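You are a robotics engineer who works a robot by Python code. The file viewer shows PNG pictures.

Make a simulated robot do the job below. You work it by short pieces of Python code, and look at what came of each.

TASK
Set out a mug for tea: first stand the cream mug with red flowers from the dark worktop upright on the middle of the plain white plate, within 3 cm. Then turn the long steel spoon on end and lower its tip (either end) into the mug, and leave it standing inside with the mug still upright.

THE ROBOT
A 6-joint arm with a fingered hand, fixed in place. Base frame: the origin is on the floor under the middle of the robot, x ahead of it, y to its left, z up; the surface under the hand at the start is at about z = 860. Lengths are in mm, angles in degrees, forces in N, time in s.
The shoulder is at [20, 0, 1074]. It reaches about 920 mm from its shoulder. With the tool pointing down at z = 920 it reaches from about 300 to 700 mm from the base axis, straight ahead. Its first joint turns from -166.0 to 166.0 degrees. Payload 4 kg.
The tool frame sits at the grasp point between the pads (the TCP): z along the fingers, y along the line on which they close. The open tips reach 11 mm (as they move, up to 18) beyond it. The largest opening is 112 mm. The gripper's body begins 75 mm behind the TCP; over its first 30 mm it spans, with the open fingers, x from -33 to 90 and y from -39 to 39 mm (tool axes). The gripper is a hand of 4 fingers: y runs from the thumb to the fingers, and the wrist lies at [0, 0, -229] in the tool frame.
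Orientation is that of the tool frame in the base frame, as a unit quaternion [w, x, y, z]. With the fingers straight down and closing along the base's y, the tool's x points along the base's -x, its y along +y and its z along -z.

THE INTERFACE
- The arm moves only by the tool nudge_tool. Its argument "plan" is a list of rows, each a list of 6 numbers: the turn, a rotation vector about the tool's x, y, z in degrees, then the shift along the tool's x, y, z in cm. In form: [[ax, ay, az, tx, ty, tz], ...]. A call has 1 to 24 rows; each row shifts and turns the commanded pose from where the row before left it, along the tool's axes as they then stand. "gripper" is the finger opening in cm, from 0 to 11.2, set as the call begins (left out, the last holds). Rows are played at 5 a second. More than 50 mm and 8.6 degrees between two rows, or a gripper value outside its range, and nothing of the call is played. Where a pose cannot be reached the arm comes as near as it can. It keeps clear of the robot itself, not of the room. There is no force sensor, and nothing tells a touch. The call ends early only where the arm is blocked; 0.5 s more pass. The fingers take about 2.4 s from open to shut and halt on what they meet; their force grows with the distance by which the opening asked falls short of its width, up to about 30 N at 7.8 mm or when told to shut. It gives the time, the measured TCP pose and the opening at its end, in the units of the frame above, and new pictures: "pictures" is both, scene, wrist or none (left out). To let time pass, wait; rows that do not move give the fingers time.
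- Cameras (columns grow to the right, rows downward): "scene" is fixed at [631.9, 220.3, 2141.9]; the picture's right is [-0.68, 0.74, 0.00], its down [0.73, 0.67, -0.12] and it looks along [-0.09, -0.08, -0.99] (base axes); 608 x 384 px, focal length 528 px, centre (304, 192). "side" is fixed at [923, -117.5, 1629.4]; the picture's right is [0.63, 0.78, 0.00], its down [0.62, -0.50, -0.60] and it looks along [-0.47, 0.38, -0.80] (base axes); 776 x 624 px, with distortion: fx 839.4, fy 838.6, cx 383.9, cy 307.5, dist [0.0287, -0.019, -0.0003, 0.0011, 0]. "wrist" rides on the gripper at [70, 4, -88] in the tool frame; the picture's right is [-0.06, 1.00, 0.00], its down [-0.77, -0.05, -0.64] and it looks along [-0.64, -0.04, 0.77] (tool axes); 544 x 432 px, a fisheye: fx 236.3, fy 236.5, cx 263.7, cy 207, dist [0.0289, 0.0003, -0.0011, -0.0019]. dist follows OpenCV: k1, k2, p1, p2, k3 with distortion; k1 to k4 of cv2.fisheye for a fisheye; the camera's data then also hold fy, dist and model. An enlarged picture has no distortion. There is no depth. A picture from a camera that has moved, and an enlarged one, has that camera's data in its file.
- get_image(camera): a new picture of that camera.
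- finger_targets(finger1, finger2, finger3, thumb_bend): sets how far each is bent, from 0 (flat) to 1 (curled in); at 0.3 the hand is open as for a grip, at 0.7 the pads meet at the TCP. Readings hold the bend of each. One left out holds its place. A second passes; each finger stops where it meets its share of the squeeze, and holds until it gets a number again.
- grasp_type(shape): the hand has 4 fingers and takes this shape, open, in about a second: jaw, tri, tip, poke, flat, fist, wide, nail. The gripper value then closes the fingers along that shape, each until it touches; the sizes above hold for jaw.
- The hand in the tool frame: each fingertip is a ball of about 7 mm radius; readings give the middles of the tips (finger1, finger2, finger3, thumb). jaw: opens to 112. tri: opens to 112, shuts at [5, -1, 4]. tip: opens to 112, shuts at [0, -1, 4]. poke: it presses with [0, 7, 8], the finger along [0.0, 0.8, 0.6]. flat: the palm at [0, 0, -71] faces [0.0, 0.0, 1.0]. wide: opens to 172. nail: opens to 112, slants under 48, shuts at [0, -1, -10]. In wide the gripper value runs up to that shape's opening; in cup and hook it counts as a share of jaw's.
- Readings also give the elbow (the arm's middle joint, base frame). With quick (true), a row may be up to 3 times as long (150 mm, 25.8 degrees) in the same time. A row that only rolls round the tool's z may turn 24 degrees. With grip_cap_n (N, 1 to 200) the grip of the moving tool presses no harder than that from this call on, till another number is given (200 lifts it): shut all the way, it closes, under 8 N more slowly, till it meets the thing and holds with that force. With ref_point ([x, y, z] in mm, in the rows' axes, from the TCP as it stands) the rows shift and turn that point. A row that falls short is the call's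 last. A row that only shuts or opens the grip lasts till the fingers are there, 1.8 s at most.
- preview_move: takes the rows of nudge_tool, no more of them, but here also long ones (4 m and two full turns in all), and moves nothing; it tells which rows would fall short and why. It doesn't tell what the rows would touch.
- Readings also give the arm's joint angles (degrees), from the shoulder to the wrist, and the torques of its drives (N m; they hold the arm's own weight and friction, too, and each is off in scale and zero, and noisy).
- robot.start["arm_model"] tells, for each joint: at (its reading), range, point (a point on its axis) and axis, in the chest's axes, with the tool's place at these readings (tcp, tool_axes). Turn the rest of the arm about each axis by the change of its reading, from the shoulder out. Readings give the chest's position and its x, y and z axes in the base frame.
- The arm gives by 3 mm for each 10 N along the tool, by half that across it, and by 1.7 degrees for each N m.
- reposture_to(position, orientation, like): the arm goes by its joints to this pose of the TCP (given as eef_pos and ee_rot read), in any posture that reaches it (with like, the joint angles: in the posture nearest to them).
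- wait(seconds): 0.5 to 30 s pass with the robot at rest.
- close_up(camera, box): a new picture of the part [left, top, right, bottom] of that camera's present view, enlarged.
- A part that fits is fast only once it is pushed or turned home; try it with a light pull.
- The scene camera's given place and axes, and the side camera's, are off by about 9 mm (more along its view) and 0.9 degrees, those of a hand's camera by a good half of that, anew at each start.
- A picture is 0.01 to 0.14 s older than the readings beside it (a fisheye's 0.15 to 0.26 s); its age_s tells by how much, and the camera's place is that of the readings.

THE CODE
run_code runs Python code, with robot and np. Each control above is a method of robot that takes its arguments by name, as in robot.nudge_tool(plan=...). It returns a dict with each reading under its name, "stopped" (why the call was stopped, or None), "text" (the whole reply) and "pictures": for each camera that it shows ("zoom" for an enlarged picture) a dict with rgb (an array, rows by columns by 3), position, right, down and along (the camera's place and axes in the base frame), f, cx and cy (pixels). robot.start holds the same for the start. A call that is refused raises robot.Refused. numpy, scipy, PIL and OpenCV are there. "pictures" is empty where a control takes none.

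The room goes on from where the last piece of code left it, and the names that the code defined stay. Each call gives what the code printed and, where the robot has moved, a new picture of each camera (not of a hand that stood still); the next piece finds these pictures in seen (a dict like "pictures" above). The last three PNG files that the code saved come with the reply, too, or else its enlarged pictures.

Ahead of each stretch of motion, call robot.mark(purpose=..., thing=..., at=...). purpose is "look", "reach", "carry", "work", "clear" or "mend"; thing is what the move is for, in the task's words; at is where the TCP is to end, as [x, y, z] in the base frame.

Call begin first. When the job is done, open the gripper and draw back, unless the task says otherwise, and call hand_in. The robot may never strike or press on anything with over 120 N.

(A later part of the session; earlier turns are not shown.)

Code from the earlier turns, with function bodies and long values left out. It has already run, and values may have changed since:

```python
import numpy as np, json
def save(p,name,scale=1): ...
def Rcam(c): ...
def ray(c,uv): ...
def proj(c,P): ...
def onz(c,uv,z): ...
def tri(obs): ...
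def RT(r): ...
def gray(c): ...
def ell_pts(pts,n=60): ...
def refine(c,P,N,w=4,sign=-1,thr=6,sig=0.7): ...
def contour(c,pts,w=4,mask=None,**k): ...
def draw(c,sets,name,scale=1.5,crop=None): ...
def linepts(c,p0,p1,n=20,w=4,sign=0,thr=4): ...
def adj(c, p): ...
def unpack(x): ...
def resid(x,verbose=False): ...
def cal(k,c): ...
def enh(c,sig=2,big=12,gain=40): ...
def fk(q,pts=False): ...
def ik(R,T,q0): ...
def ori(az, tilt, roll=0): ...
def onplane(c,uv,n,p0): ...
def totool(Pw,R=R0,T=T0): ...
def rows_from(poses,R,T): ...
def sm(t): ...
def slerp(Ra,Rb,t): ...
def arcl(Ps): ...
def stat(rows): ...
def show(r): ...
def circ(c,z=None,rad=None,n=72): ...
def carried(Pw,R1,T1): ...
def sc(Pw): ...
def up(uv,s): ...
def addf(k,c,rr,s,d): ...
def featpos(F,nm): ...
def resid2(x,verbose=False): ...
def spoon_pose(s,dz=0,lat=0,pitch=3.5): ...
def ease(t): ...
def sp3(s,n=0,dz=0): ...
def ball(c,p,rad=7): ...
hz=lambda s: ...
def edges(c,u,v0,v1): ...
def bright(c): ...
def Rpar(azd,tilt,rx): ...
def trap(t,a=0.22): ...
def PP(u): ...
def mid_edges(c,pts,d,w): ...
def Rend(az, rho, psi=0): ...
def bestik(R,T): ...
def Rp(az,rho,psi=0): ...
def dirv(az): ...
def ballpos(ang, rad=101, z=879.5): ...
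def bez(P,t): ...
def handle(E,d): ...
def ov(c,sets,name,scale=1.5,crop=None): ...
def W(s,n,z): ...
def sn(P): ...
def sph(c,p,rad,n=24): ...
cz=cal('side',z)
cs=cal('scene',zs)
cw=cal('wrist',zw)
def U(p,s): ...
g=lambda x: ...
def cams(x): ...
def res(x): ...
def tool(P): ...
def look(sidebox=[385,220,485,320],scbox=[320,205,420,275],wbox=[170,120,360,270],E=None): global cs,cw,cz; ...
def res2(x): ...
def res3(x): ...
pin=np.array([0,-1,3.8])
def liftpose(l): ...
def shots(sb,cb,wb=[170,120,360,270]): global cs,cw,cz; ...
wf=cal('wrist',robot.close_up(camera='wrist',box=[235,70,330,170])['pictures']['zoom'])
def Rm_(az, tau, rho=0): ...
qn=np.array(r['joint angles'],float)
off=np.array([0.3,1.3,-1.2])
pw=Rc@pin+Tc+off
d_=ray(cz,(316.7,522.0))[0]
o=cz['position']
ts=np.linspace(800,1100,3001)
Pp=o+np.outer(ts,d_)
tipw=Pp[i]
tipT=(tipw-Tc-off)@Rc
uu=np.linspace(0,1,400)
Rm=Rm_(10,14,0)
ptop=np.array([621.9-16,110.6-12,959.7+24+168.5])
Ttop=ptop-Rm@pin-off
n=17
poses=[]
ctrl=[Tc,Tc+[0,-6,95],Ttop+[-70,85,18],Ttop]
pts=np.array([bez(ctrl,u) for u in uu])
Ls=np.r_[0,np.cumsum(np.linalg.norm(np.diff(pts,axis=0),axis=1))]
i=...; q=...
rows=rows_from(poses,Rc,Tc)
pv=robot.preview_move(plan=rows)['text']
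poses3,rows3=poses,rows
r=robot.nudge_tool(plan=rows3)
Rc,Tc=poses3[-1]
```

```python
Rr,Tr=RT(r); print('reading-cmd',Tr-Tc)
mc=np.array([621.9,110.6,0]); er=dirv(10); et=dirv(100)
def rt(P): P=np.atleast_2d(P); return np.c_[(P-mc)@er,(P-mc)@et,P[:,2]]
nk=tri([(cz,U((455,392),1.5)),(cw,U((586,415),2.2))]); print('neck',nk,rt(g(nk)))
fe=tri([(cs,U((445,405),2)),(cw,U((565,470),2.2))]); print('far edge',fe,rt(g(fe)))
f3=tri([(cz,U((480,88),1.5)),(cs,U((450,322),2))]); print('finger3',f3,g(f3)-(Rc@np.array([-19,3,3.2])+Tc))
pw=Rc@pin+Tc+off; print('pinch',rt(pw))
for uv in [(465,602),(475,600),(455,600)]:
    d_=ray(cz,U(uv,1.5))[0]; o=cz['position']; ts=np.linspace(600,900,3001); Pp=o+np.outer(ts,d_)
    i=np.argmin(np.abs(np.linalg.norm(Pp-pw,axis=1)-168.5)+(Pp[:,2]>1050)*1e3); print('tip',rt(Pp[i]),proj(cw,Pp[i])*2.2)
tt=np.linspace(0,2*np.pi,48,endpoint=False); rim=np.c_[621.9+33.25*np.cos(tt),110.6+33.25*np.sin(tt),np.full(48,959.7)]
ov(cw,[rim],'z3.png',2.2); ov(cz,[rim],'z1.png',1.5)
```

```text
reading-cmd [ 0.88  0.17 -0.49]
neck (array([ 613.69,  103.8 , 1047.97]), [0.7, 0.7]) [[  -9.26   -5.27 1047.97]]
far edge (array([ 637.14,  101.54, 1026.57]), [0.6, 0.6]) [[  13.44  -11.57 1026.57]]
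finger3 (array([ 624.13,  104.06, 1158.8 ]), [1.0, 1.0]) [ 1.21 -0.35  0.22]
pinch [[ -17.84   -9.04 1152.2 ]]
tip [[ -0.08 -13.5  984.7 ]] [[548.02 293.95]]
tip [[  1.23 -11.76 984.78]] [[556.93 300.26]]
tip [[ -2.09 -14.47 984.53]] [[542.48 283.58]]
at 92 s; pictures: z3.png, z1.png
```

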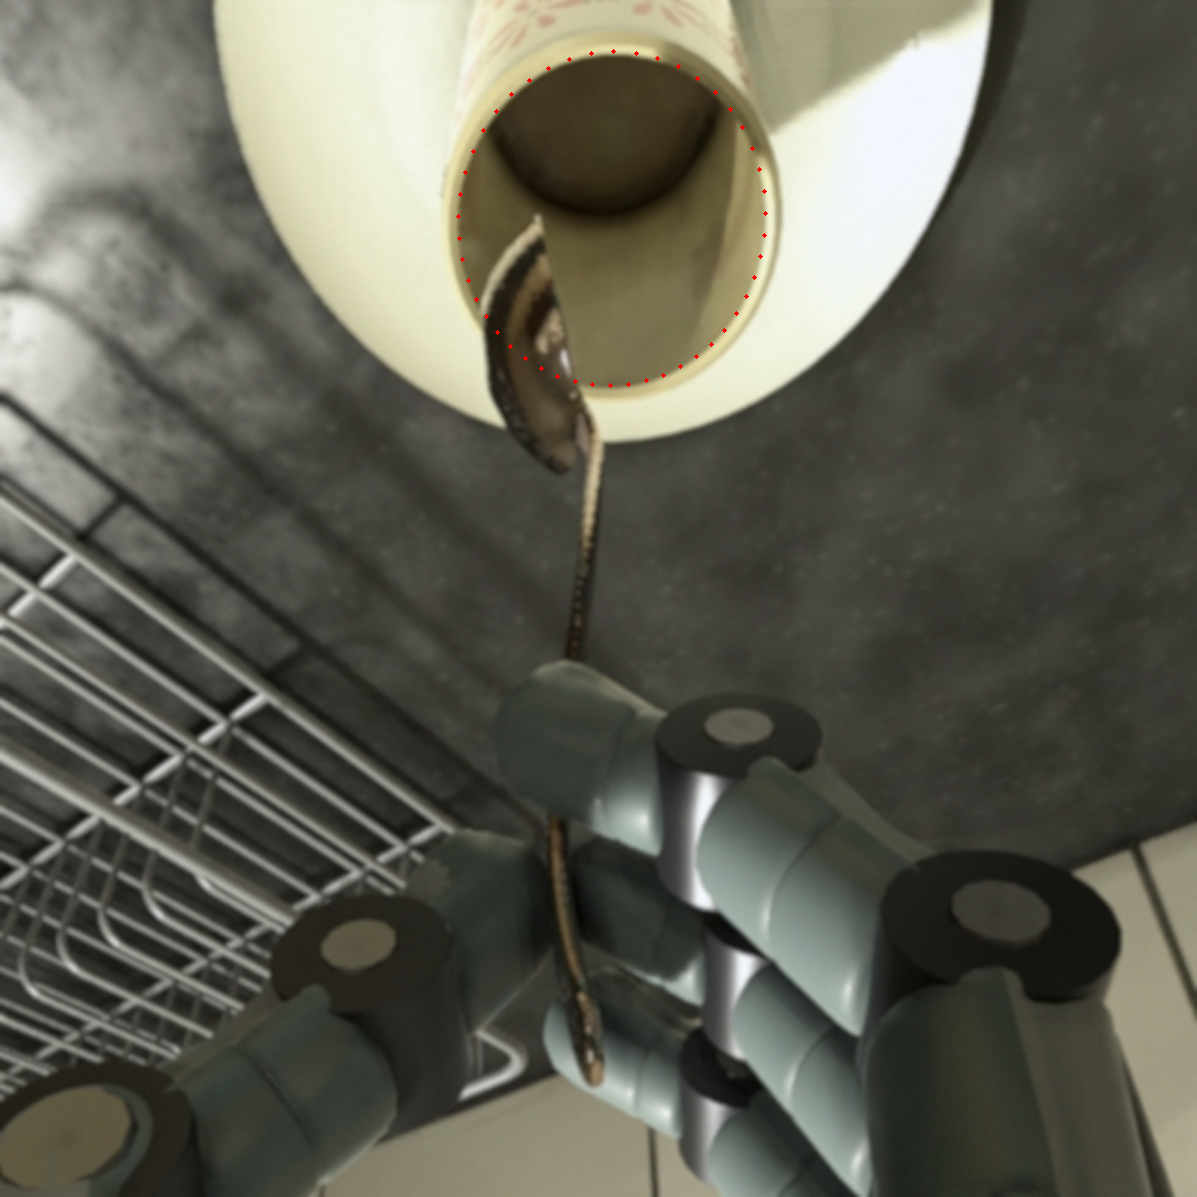

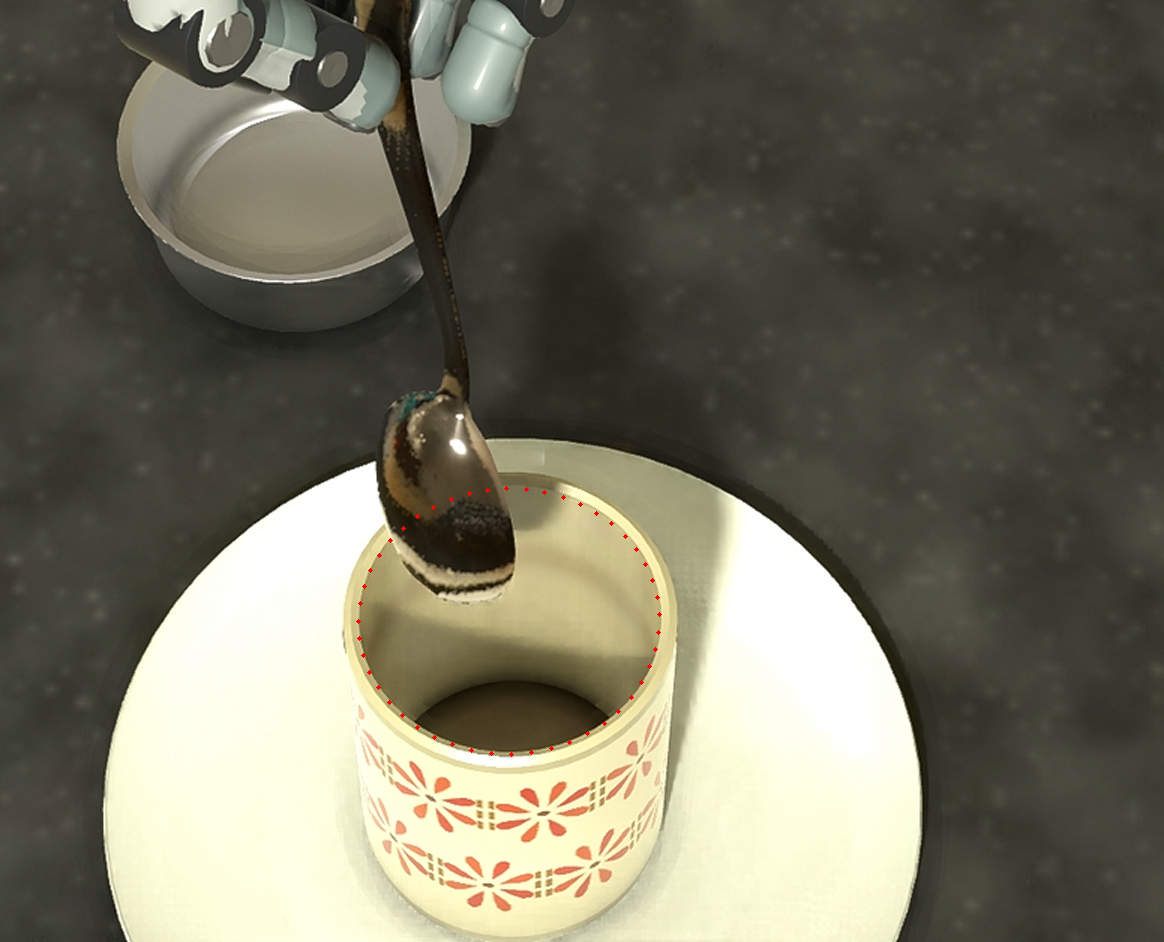

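```python
off=np.array([0.9,0.3,-0.6])
def M(r_,t_,z_): return mc+er*r_+et*t_+[0,0,z_]
ps=rt(Rc@pin+Tc+off)[0]; print(ps)
pe=np.array([-3,0.5,ps[2]-116.5])
n=13; poses=[]; q=np.array(r['joint angles'],float)
for i in range(1,n+1):
    t=i/n; u=sm(t)*0.7+trap(t,0.3)*0.3; v=sm(min(1,t/0.5)); R=Rm_(10,14-4*v,0)
    p=M(ps[0]+(pe[0]-ps[0])*v,ps[1]+(pe[1]-ps[1])*v,ps[2]+(pe[2]-ps[2])*u); poses.append((R,p-R@pin-off))
    q,e=ik(*poses[-1],q); print(np.round(rt(p)[0],1),'tip z',round(p[2]-166.5),np.round(q).astype(int).tolist(),round(e,1))
rows=rows_from(poses,Rc,Tc); stat(rows)
pv=robot.preview_move(plan=rows)['text']; print(pv)
if 'every row is in reach' in pv:
    robot.mark(purpose='carry',thing='long steel spoon',at=[float(v) for v in np.round(poses[-1][1])])
    r=robot.nudge_tool(plan=rows); Rc,Tc=poses[-1]
    print(r['text']); print(Tc)
    shots([290,300,480,500],[225,190,325,270],[170,50,360,260])
```

```text
[ -17.42  -10.13 1152.8 ]
[ -16.5   -9.5 1150.9] tip z 984 [-10, 32, 0, 67, 0, 68, -90] 0.0
[ -14.2   -7.7 1145.6] tip z 979 [-10, 33, 0, 66, 0, 68, -90] 0.0
[ -11.    -5.4 1137.3] tip z 971 [-10, 34, 0, 65, 0, 68, -90] 0.0
[  -7.8   -3.  1126.5] tip z 960 [-10, 35, 0, 65, 0, 69, -90] 0.0
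[  -4.9   -0.9 1114.2] tip z 948 [-10, 36, 0, 65, 0, 68, -90] 0.0
[  -3.2    0.3 1101.2] tip z 935 [-11, 37, 0, 66, 0, 67, -90] 0.0
[  -3.     0.5 1087.9] tip z 921 [-11, 38, 0, 67, 0, 65, -90] 0.0
[  -3.     0.5 1074.9] tip z 908 [-11, 38, 0, 69, 0, 63, -90] 0.0
[  -3.     0.5 1062.6] tip z 896 [-11, 39, 0, 71, 0, 61, -90] 0.0
[  -3.     0.5 1051.8] tip z 885 [-11, 39, 0, 72, 0, 59, -90] 0.0
[  -3.     0.5 1043.5] tip z 877 [-11, 39, 0, 73, 0, 58, -90] 0.0
[  -3.     0.5 1038.2] tip z 872 [-11, 40, 0, 73, 0, 57, -90] 0.0
[  -3.     0.5 1036.3] tip z 870 [-11, 40, 0, 74, 0, 57, -90] 0.0
n 13 mm [ 2.  6.  9. 12. 13. 13. 13. 13. 12. 11.  8.  5.  2.] deg [0.3 0.6 0.9 0.9 0.8 0.5 0.1 0.  0.  0.  0.  0.  0. ]
every row is in reach
fingertips at the last pose, as now bent (base frame): [[601.0, 110.0, 1033.0], [618.0, 118.0, 1036.0], [637.0, 118.0, 1040.0], [620.0, 104.0, 1038.0]]
time: 95.2
eef_pos: [618.9, 113.4, 1040.1]
ee_rot: [0.089, -0.087, 0.992, 0.008]
grip_width: 1.2
shape: jaw
bend: [0.73, 0.7, 0.72, 0.68]
fingertips: [[19.7, 1.0, 2.9], [0.7, 5.3, 4.7], [-19.6, 2.6, 3.0], [0.4, -7.5, 1.5]]
joint angles: [-10.8, 39.7, 0.0, 73.5, 0.4, 56.7, -89.5]
joint torques: [0.57, -18.49, -1.31, -5.56, -0.11, -0.33, -0.06]
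elbow: [292.4, 52.6, 1352.5]
joints allow a turn about the tool's z of: [260.0, -80.0]
chest position: [0.6, 1.1, 1074.5]
chest axes: [[1.0, 0.0, 0.0], [0.0, 1.0, 0.0], [0.0, 0.0, 1.0]]
[ 617.14  111.14 1040.64]
at 95 s; pictures: scene, wrist, side, z1.png, z2.png, z3.png
```

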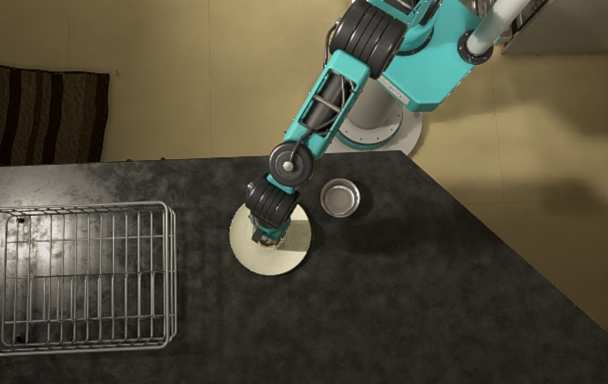

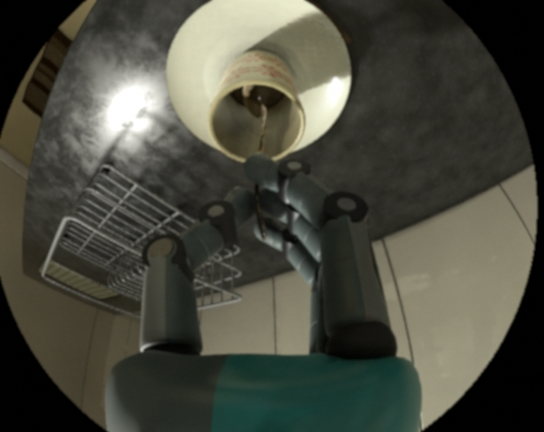

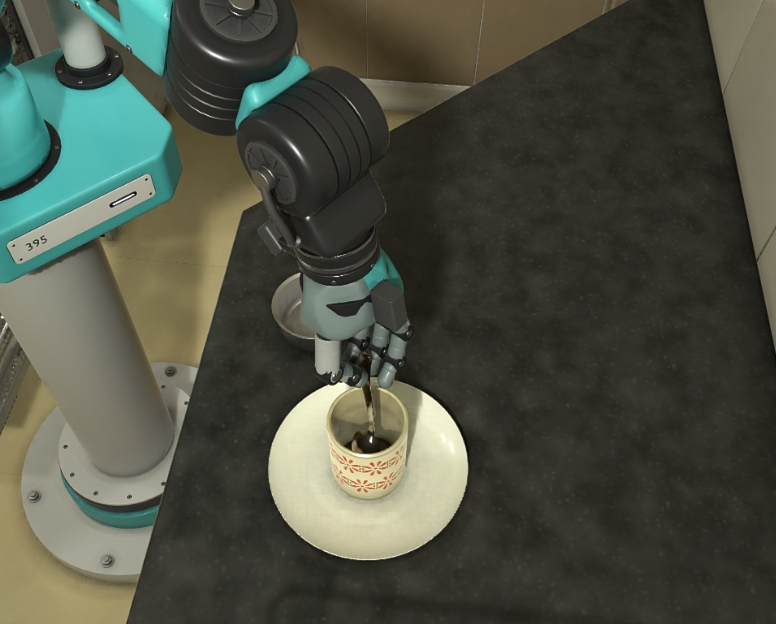

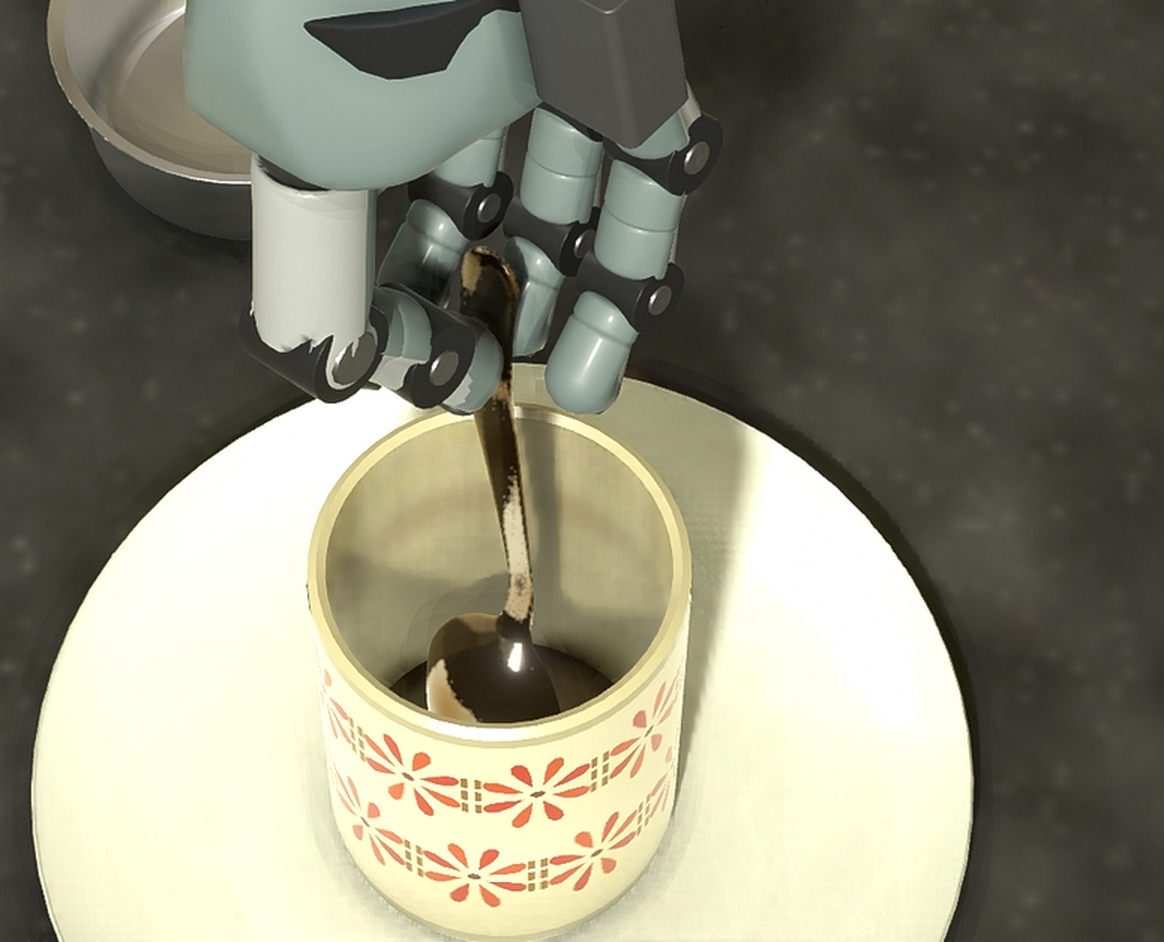

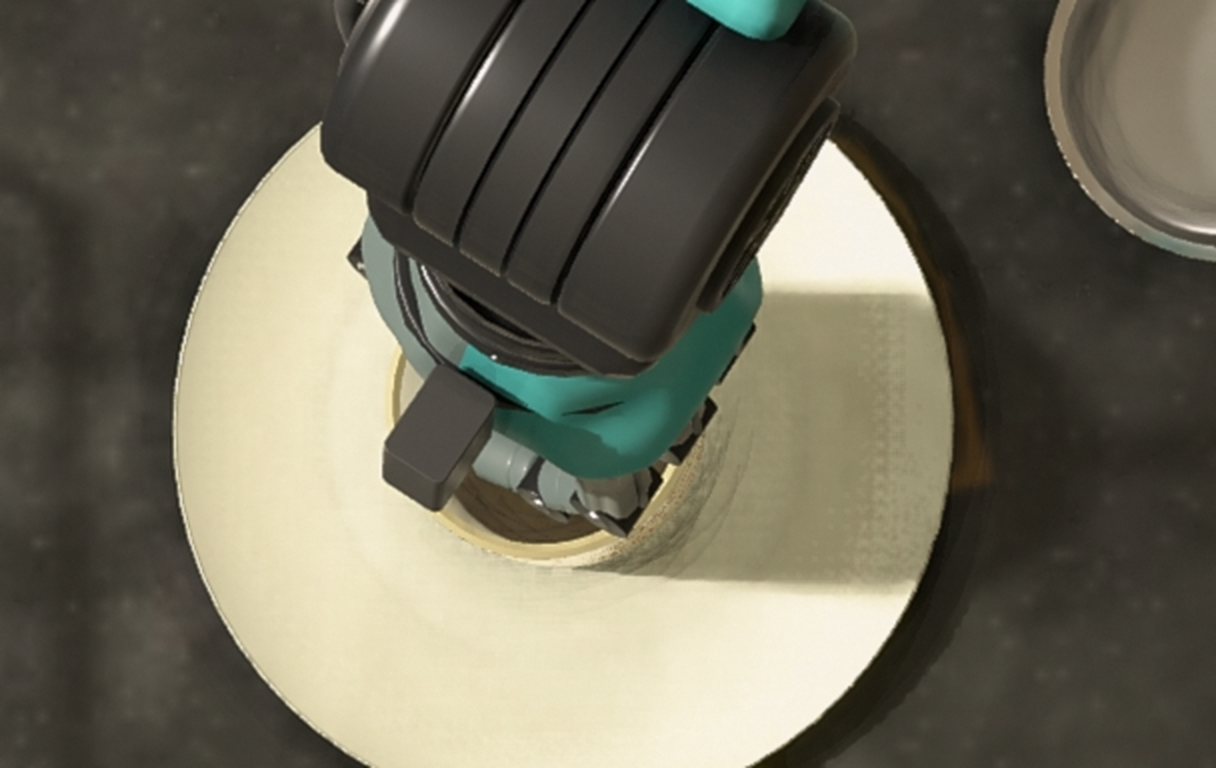

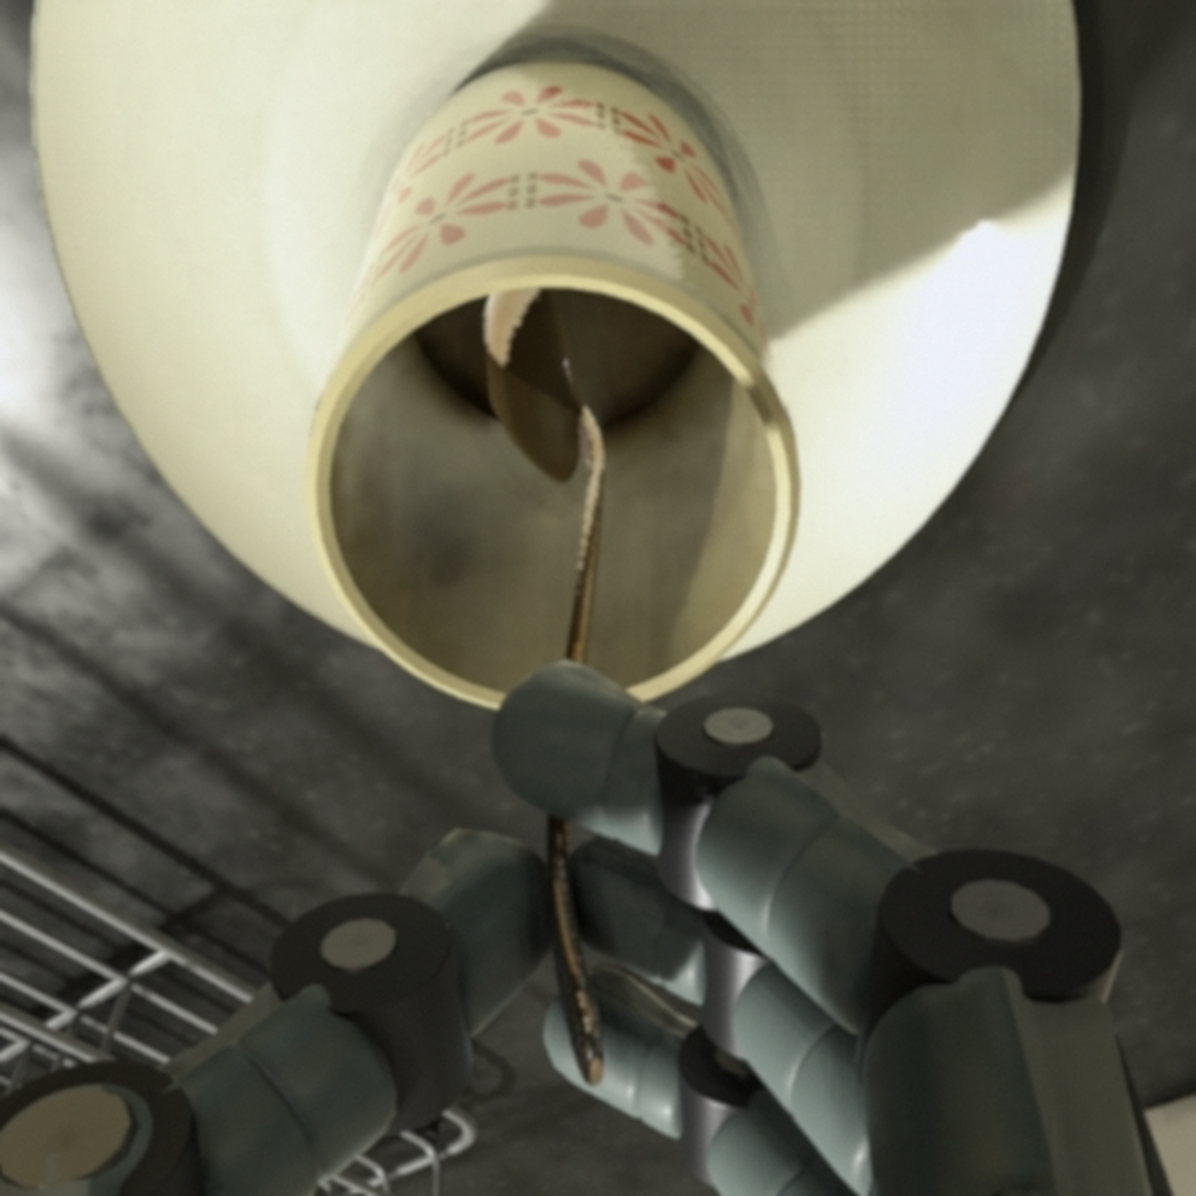

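```python
nk=tri([(cz,U((514,622),1.5)),(cw,U((586,418),2.2))]); nkr=rt(g(nk))[0]; print('neck',nk,nkr)
pc=rt(Rc@pin+Tc+off)[0]; print('pinch',pc,'reading-cmd',RT(r)[1]-Tc)
tipe=nkr+np.array([(nkr[0]-pc[0])*0.58,-7.5,-61]); print('tip est',tipe)
ov(cw,[rim],'z3.png',2.2)
Lp=np.linalg.norm(pc-tipe); a0=np.degrees(np.arctan2(-(pc[1]-tipe[1]),pc[2]-tipe[2])); print(Lp,a0)
arest=np.degrees(np.arctan2(32+tipe[1],90.4))+3.2; print('rest angle',arest)
aend=arest-2.0; n=8; poses=[]; q=np.array(r['joint angles'],float)
dz=min(0,869.3-tipe[2])-0.3
for i in range(1,n+1):
    t=i/n; u=sm(t); a=np.radians(a0+(aend-a0)*u); R=Rm_(10,10+2*u,-17*u)
    p=M(pc[0]+(tipe[0]*0.5-pc[0])*u,tipe[1]-Lp*np.sin(a),tipe[2]+dz*min(1,t*4)+Lp*np.cos(a)); poses.append((R,p-R@pin-off))
    q,e=ik(*poses[-1],q); print(np.round(rt(p)[0],1),np.round(q).astype(int).tolist(),round(e,1))
rows4=rows_from(poses,Rc,Tc); stat(rows4); poses4=poses
print(robot.preview_move(plan=rows4)['text'])
```

```text
neck (array([619.88, 115.58, 929.21]), [0.3, 0.3]) [ -1.13   5.25 929.21]
pinch [  -3.     0.5 1036.3] reading-cmd [ 1.76  2.26 -0.54]
tip est [ -0.04  -2.25 868.21]
168.14216485917953 -0.9360955276663508
rest angle 21.41798168585869
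[  -2.9   -2.1 1036.2] [-10, 40, 0, 74, -1, 57, -89] 0.0
[  -2.5   -8.8 1035.9] [-8, 40, 0, 74, -5, 56, -88] 0.0
[  -2.1  -18.4 1035.3] [-5, 40, 0, 74, -11, 56, -86] 0.0
[  -1.5  -29.2 1033.9] [-2, 41, 0, 73, -18, 55, -84] 0.0
[  -1.   -40.  1031.8] [1, 42, 0, 72, -24, 55, -81] 0.0
[  -0.5  -49.3 1029.3] [4, 43, 0, 71, -30, 55, -79] 0.0
[  -0.1  -55.7 1027.3] [6, 44, 0, 70, -34, 54, -78] 0.0
[  -0.   -58.1 1026.5] [7, 44, 0, 69, -35, 54, -77] 0.0
n 8 mm [ 3.  7. 10. 11. 11. 10.  7.  3.] deg [0.7 1.9 2.7 3.1 3.1 2.7 1.9 0.7]
every row is in reach
fingertips at the last pose, as now bent (base frame): [[614.0, 52.0, 1024.0], [631.0, 60.0, 1028.0], [650.0, 61.0, 1032.0], [634.0, 47.0, 1026.0]]
at 95 s; pictures: scene, wrist, side, z3.png
```

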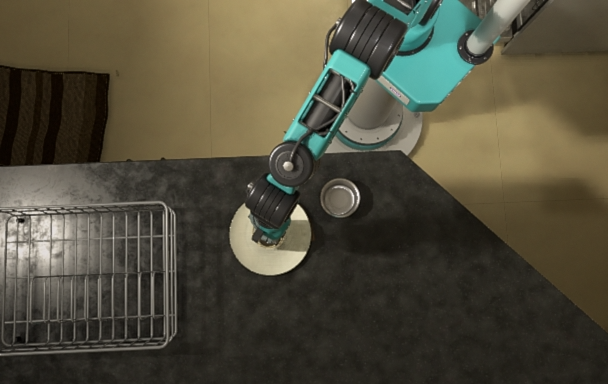

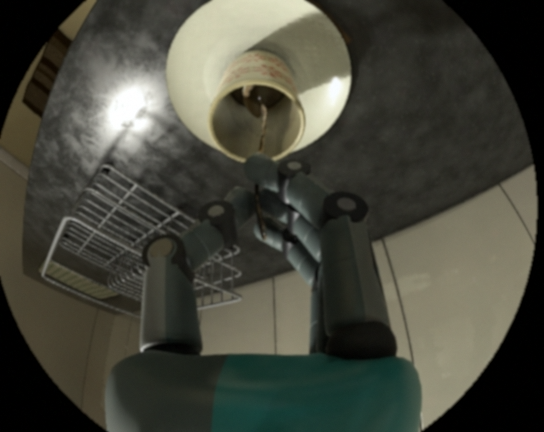

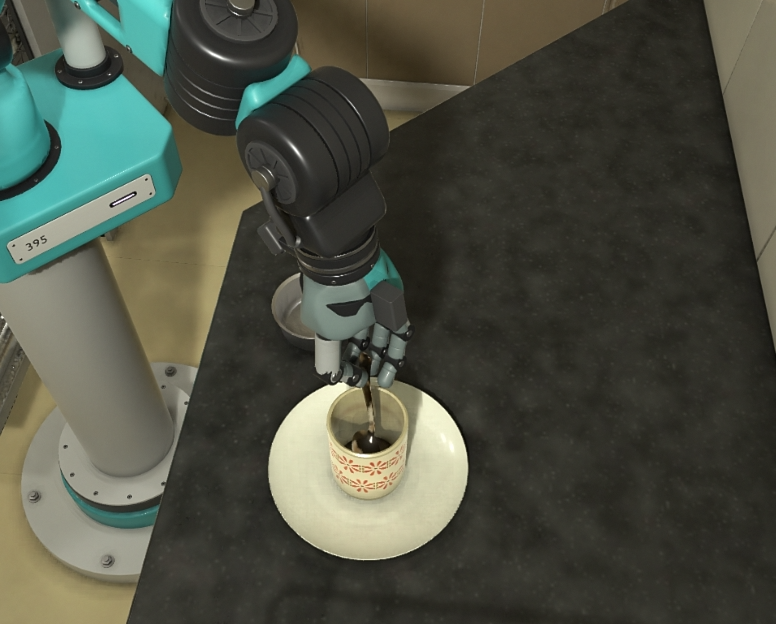

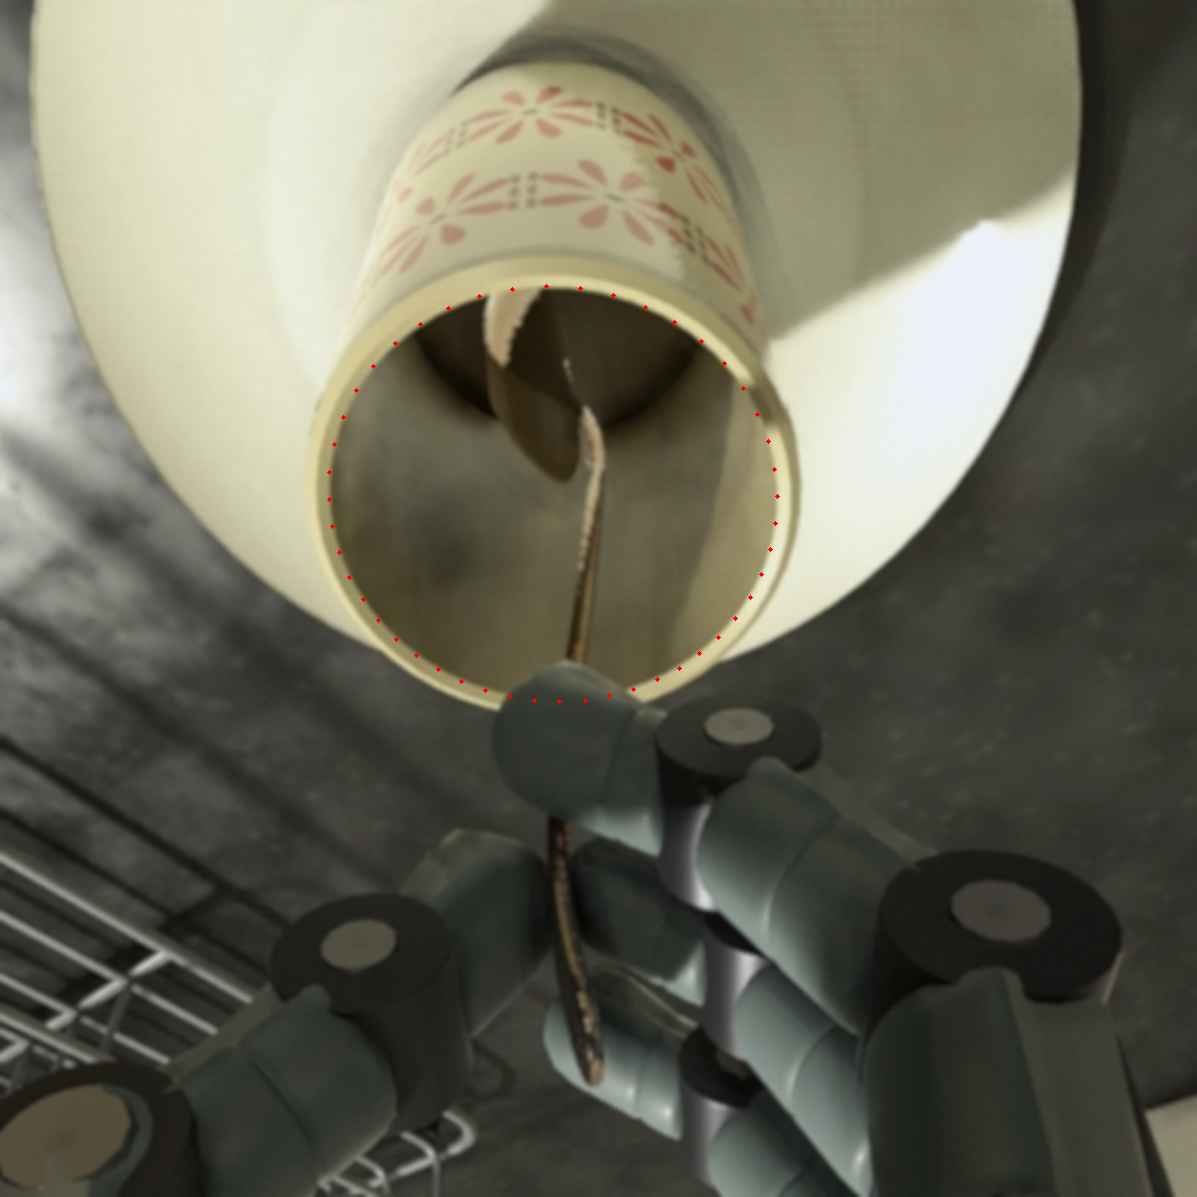

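```python
robot.mark(purpose='carry',thing='long steel spoon',at=[float(v) for v in np.round(poses4[-1][1])])
r=robot.nudge_tool(plan=rows4); Rc,Tc=poses4[-1]
print(r['text']); print(Tc)
shots([250,320,450,520],[215,190,315,270],[170,50,360,260])
ov(cw,[rim],'z3.png',2.2)
```

```text
time: 97.2
eef_pos: [629.7, 53.9, 1030.3]
ee_rot: [0.091, -0.104, 0.978, 0.157]
grip_width: 1.3
shape: jaw
bend: [0.73, 0.71, 0.72, 0.68]
fingertips: [[19.7, 1.0, 2.9], [-0.4, 4.5, 4.1], [-19.6, 2.6, 3.0], [0.4, -7.5, 1.5]]
joint angles: [6.6, 44.5, 0.0, 69.3, -35.8, 54.2, -77.1]
joint torques: [0.56, -18.82, -1.34, -4.87, -0.39, -0.28, -0.11]
elbow: [315.0, -36.7, 1321.7]
joints allow a turn about the tool's z of: [250.0, -90.0]
chest position: [0.6, 1.1, 1074.5]
chest axes: [[1.0, 0.0, 0.0], [0.0, 1.0, 0.0], [0.0, 0.0, 1.0]]
[ 630.3    52.74 1030.92]
at 97 s; pictures: scene, wrist, side, z1.png, z2.png, z3.png
```

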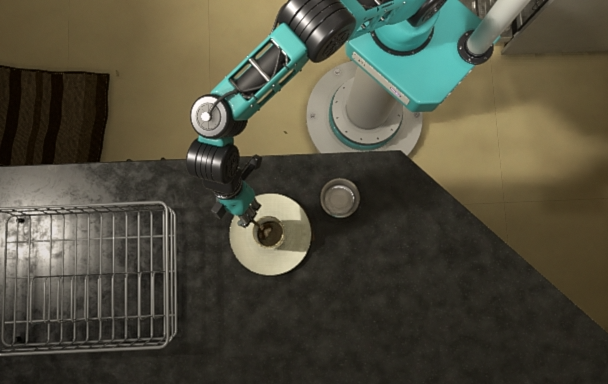

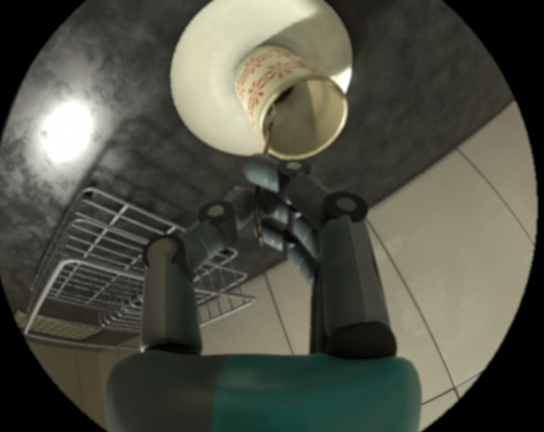

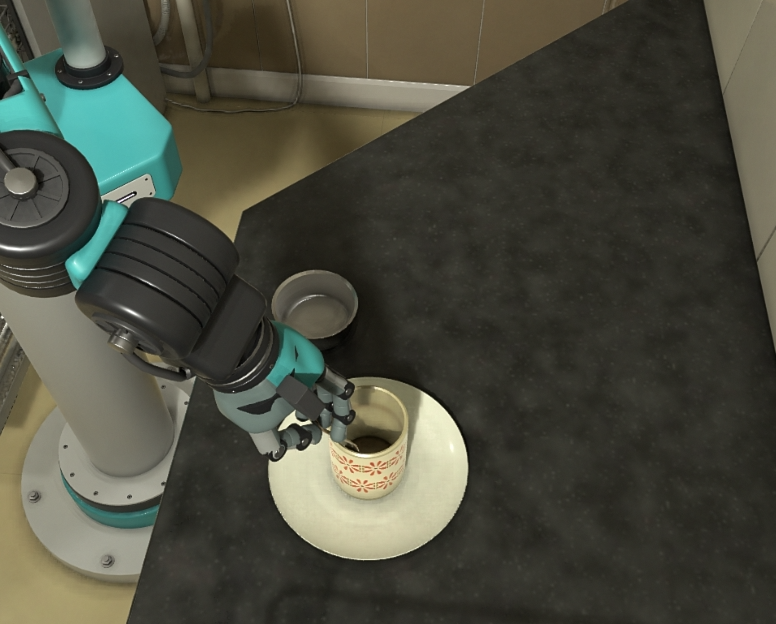

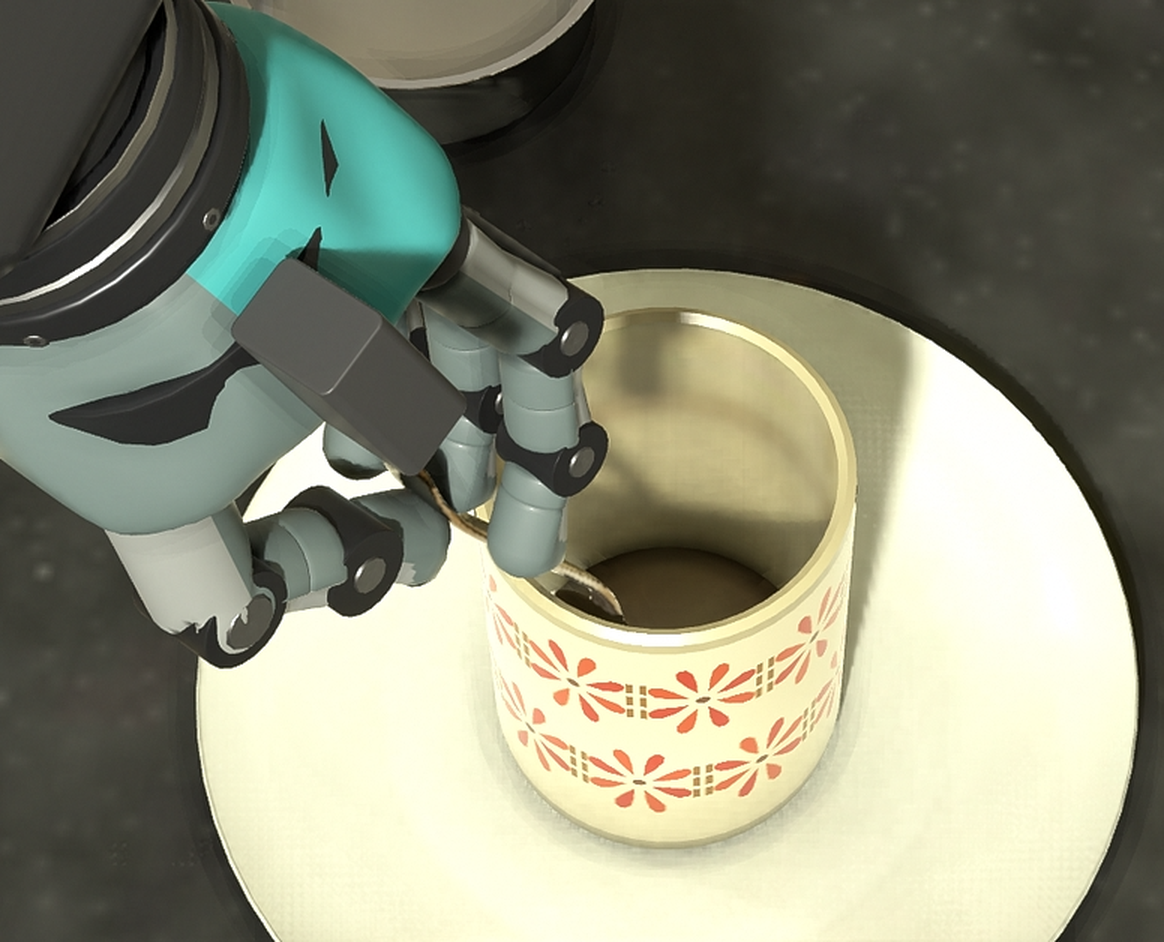

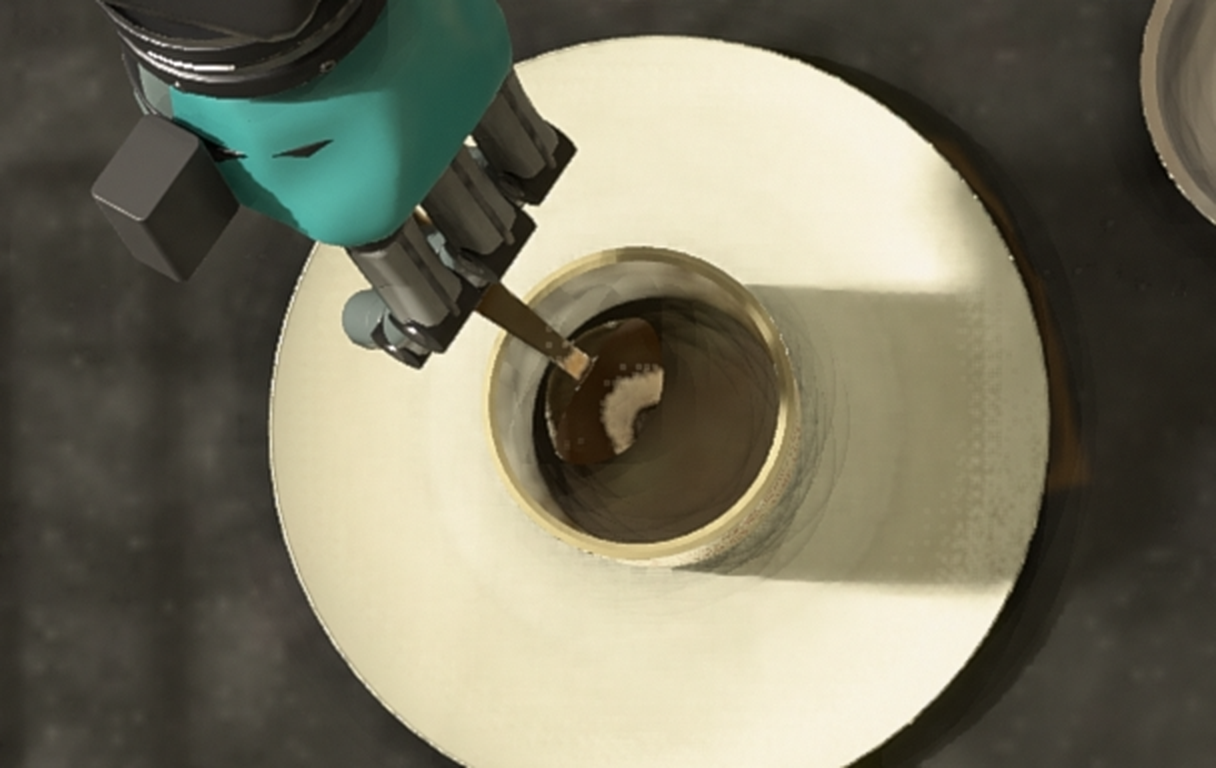

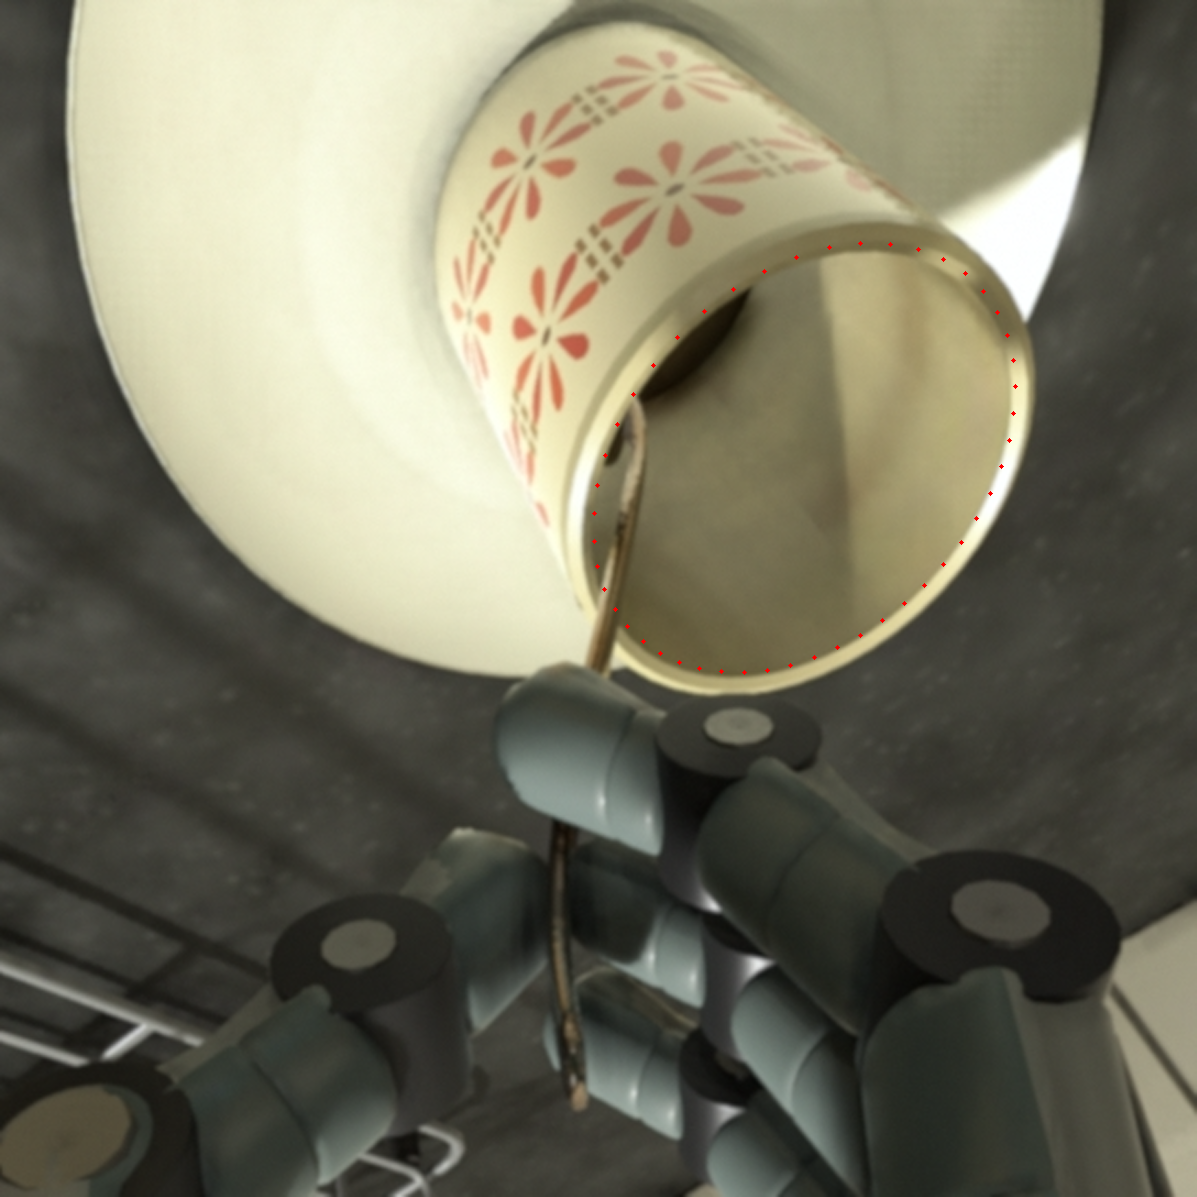

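```python
robot.mark(purpose='clear',thing='long steel spoon',at=[525.0,20.0,1125.0])
r=robot.nudge_tool(plan=[[0,0,0,0,0,0]],gripper=5.5)
print(r['text'])
shots([250,320,450,520],[215,190,315,270],[150,50,380,280])
```

```text
time: 99.0
eef_pos: [630.8, 54.1, 1028.3]
ee_rot: [0.091, -0.104, 0.978, 0.157]
grip_width: 54.1
shape: jaw
bend: [0.51, 0.51, 0.51, 0.51]
fingertips: [[19.4, 33.3, 4.2], [-0.1, 33.8, 4.6], [-18.8, 33.8, 3.9], [-0.2, -35.6, 2.8]]
joint angles: [6.5, 44.5, 0.0, 69.5, -35.6, 54.1, -77.3]
joint torques: [0.95, -19.49, -1.25, -5.46, -0.43, -0.36, -0.1]
elbow: [315.0, -36.7, 1321.7]
joints allow a turn about the tool's z of: [250.0, -90.0]
chest position: [0.6, 1.1, 1074.5]
chest axes: [[1.0, 0.0, 0.0], [0.0, 1.0, 0.0], [0.0, 0.0, 1.0]]
at 99 s; pictures: scene, wrist, side, z1.png, z2.png, z3.png
```

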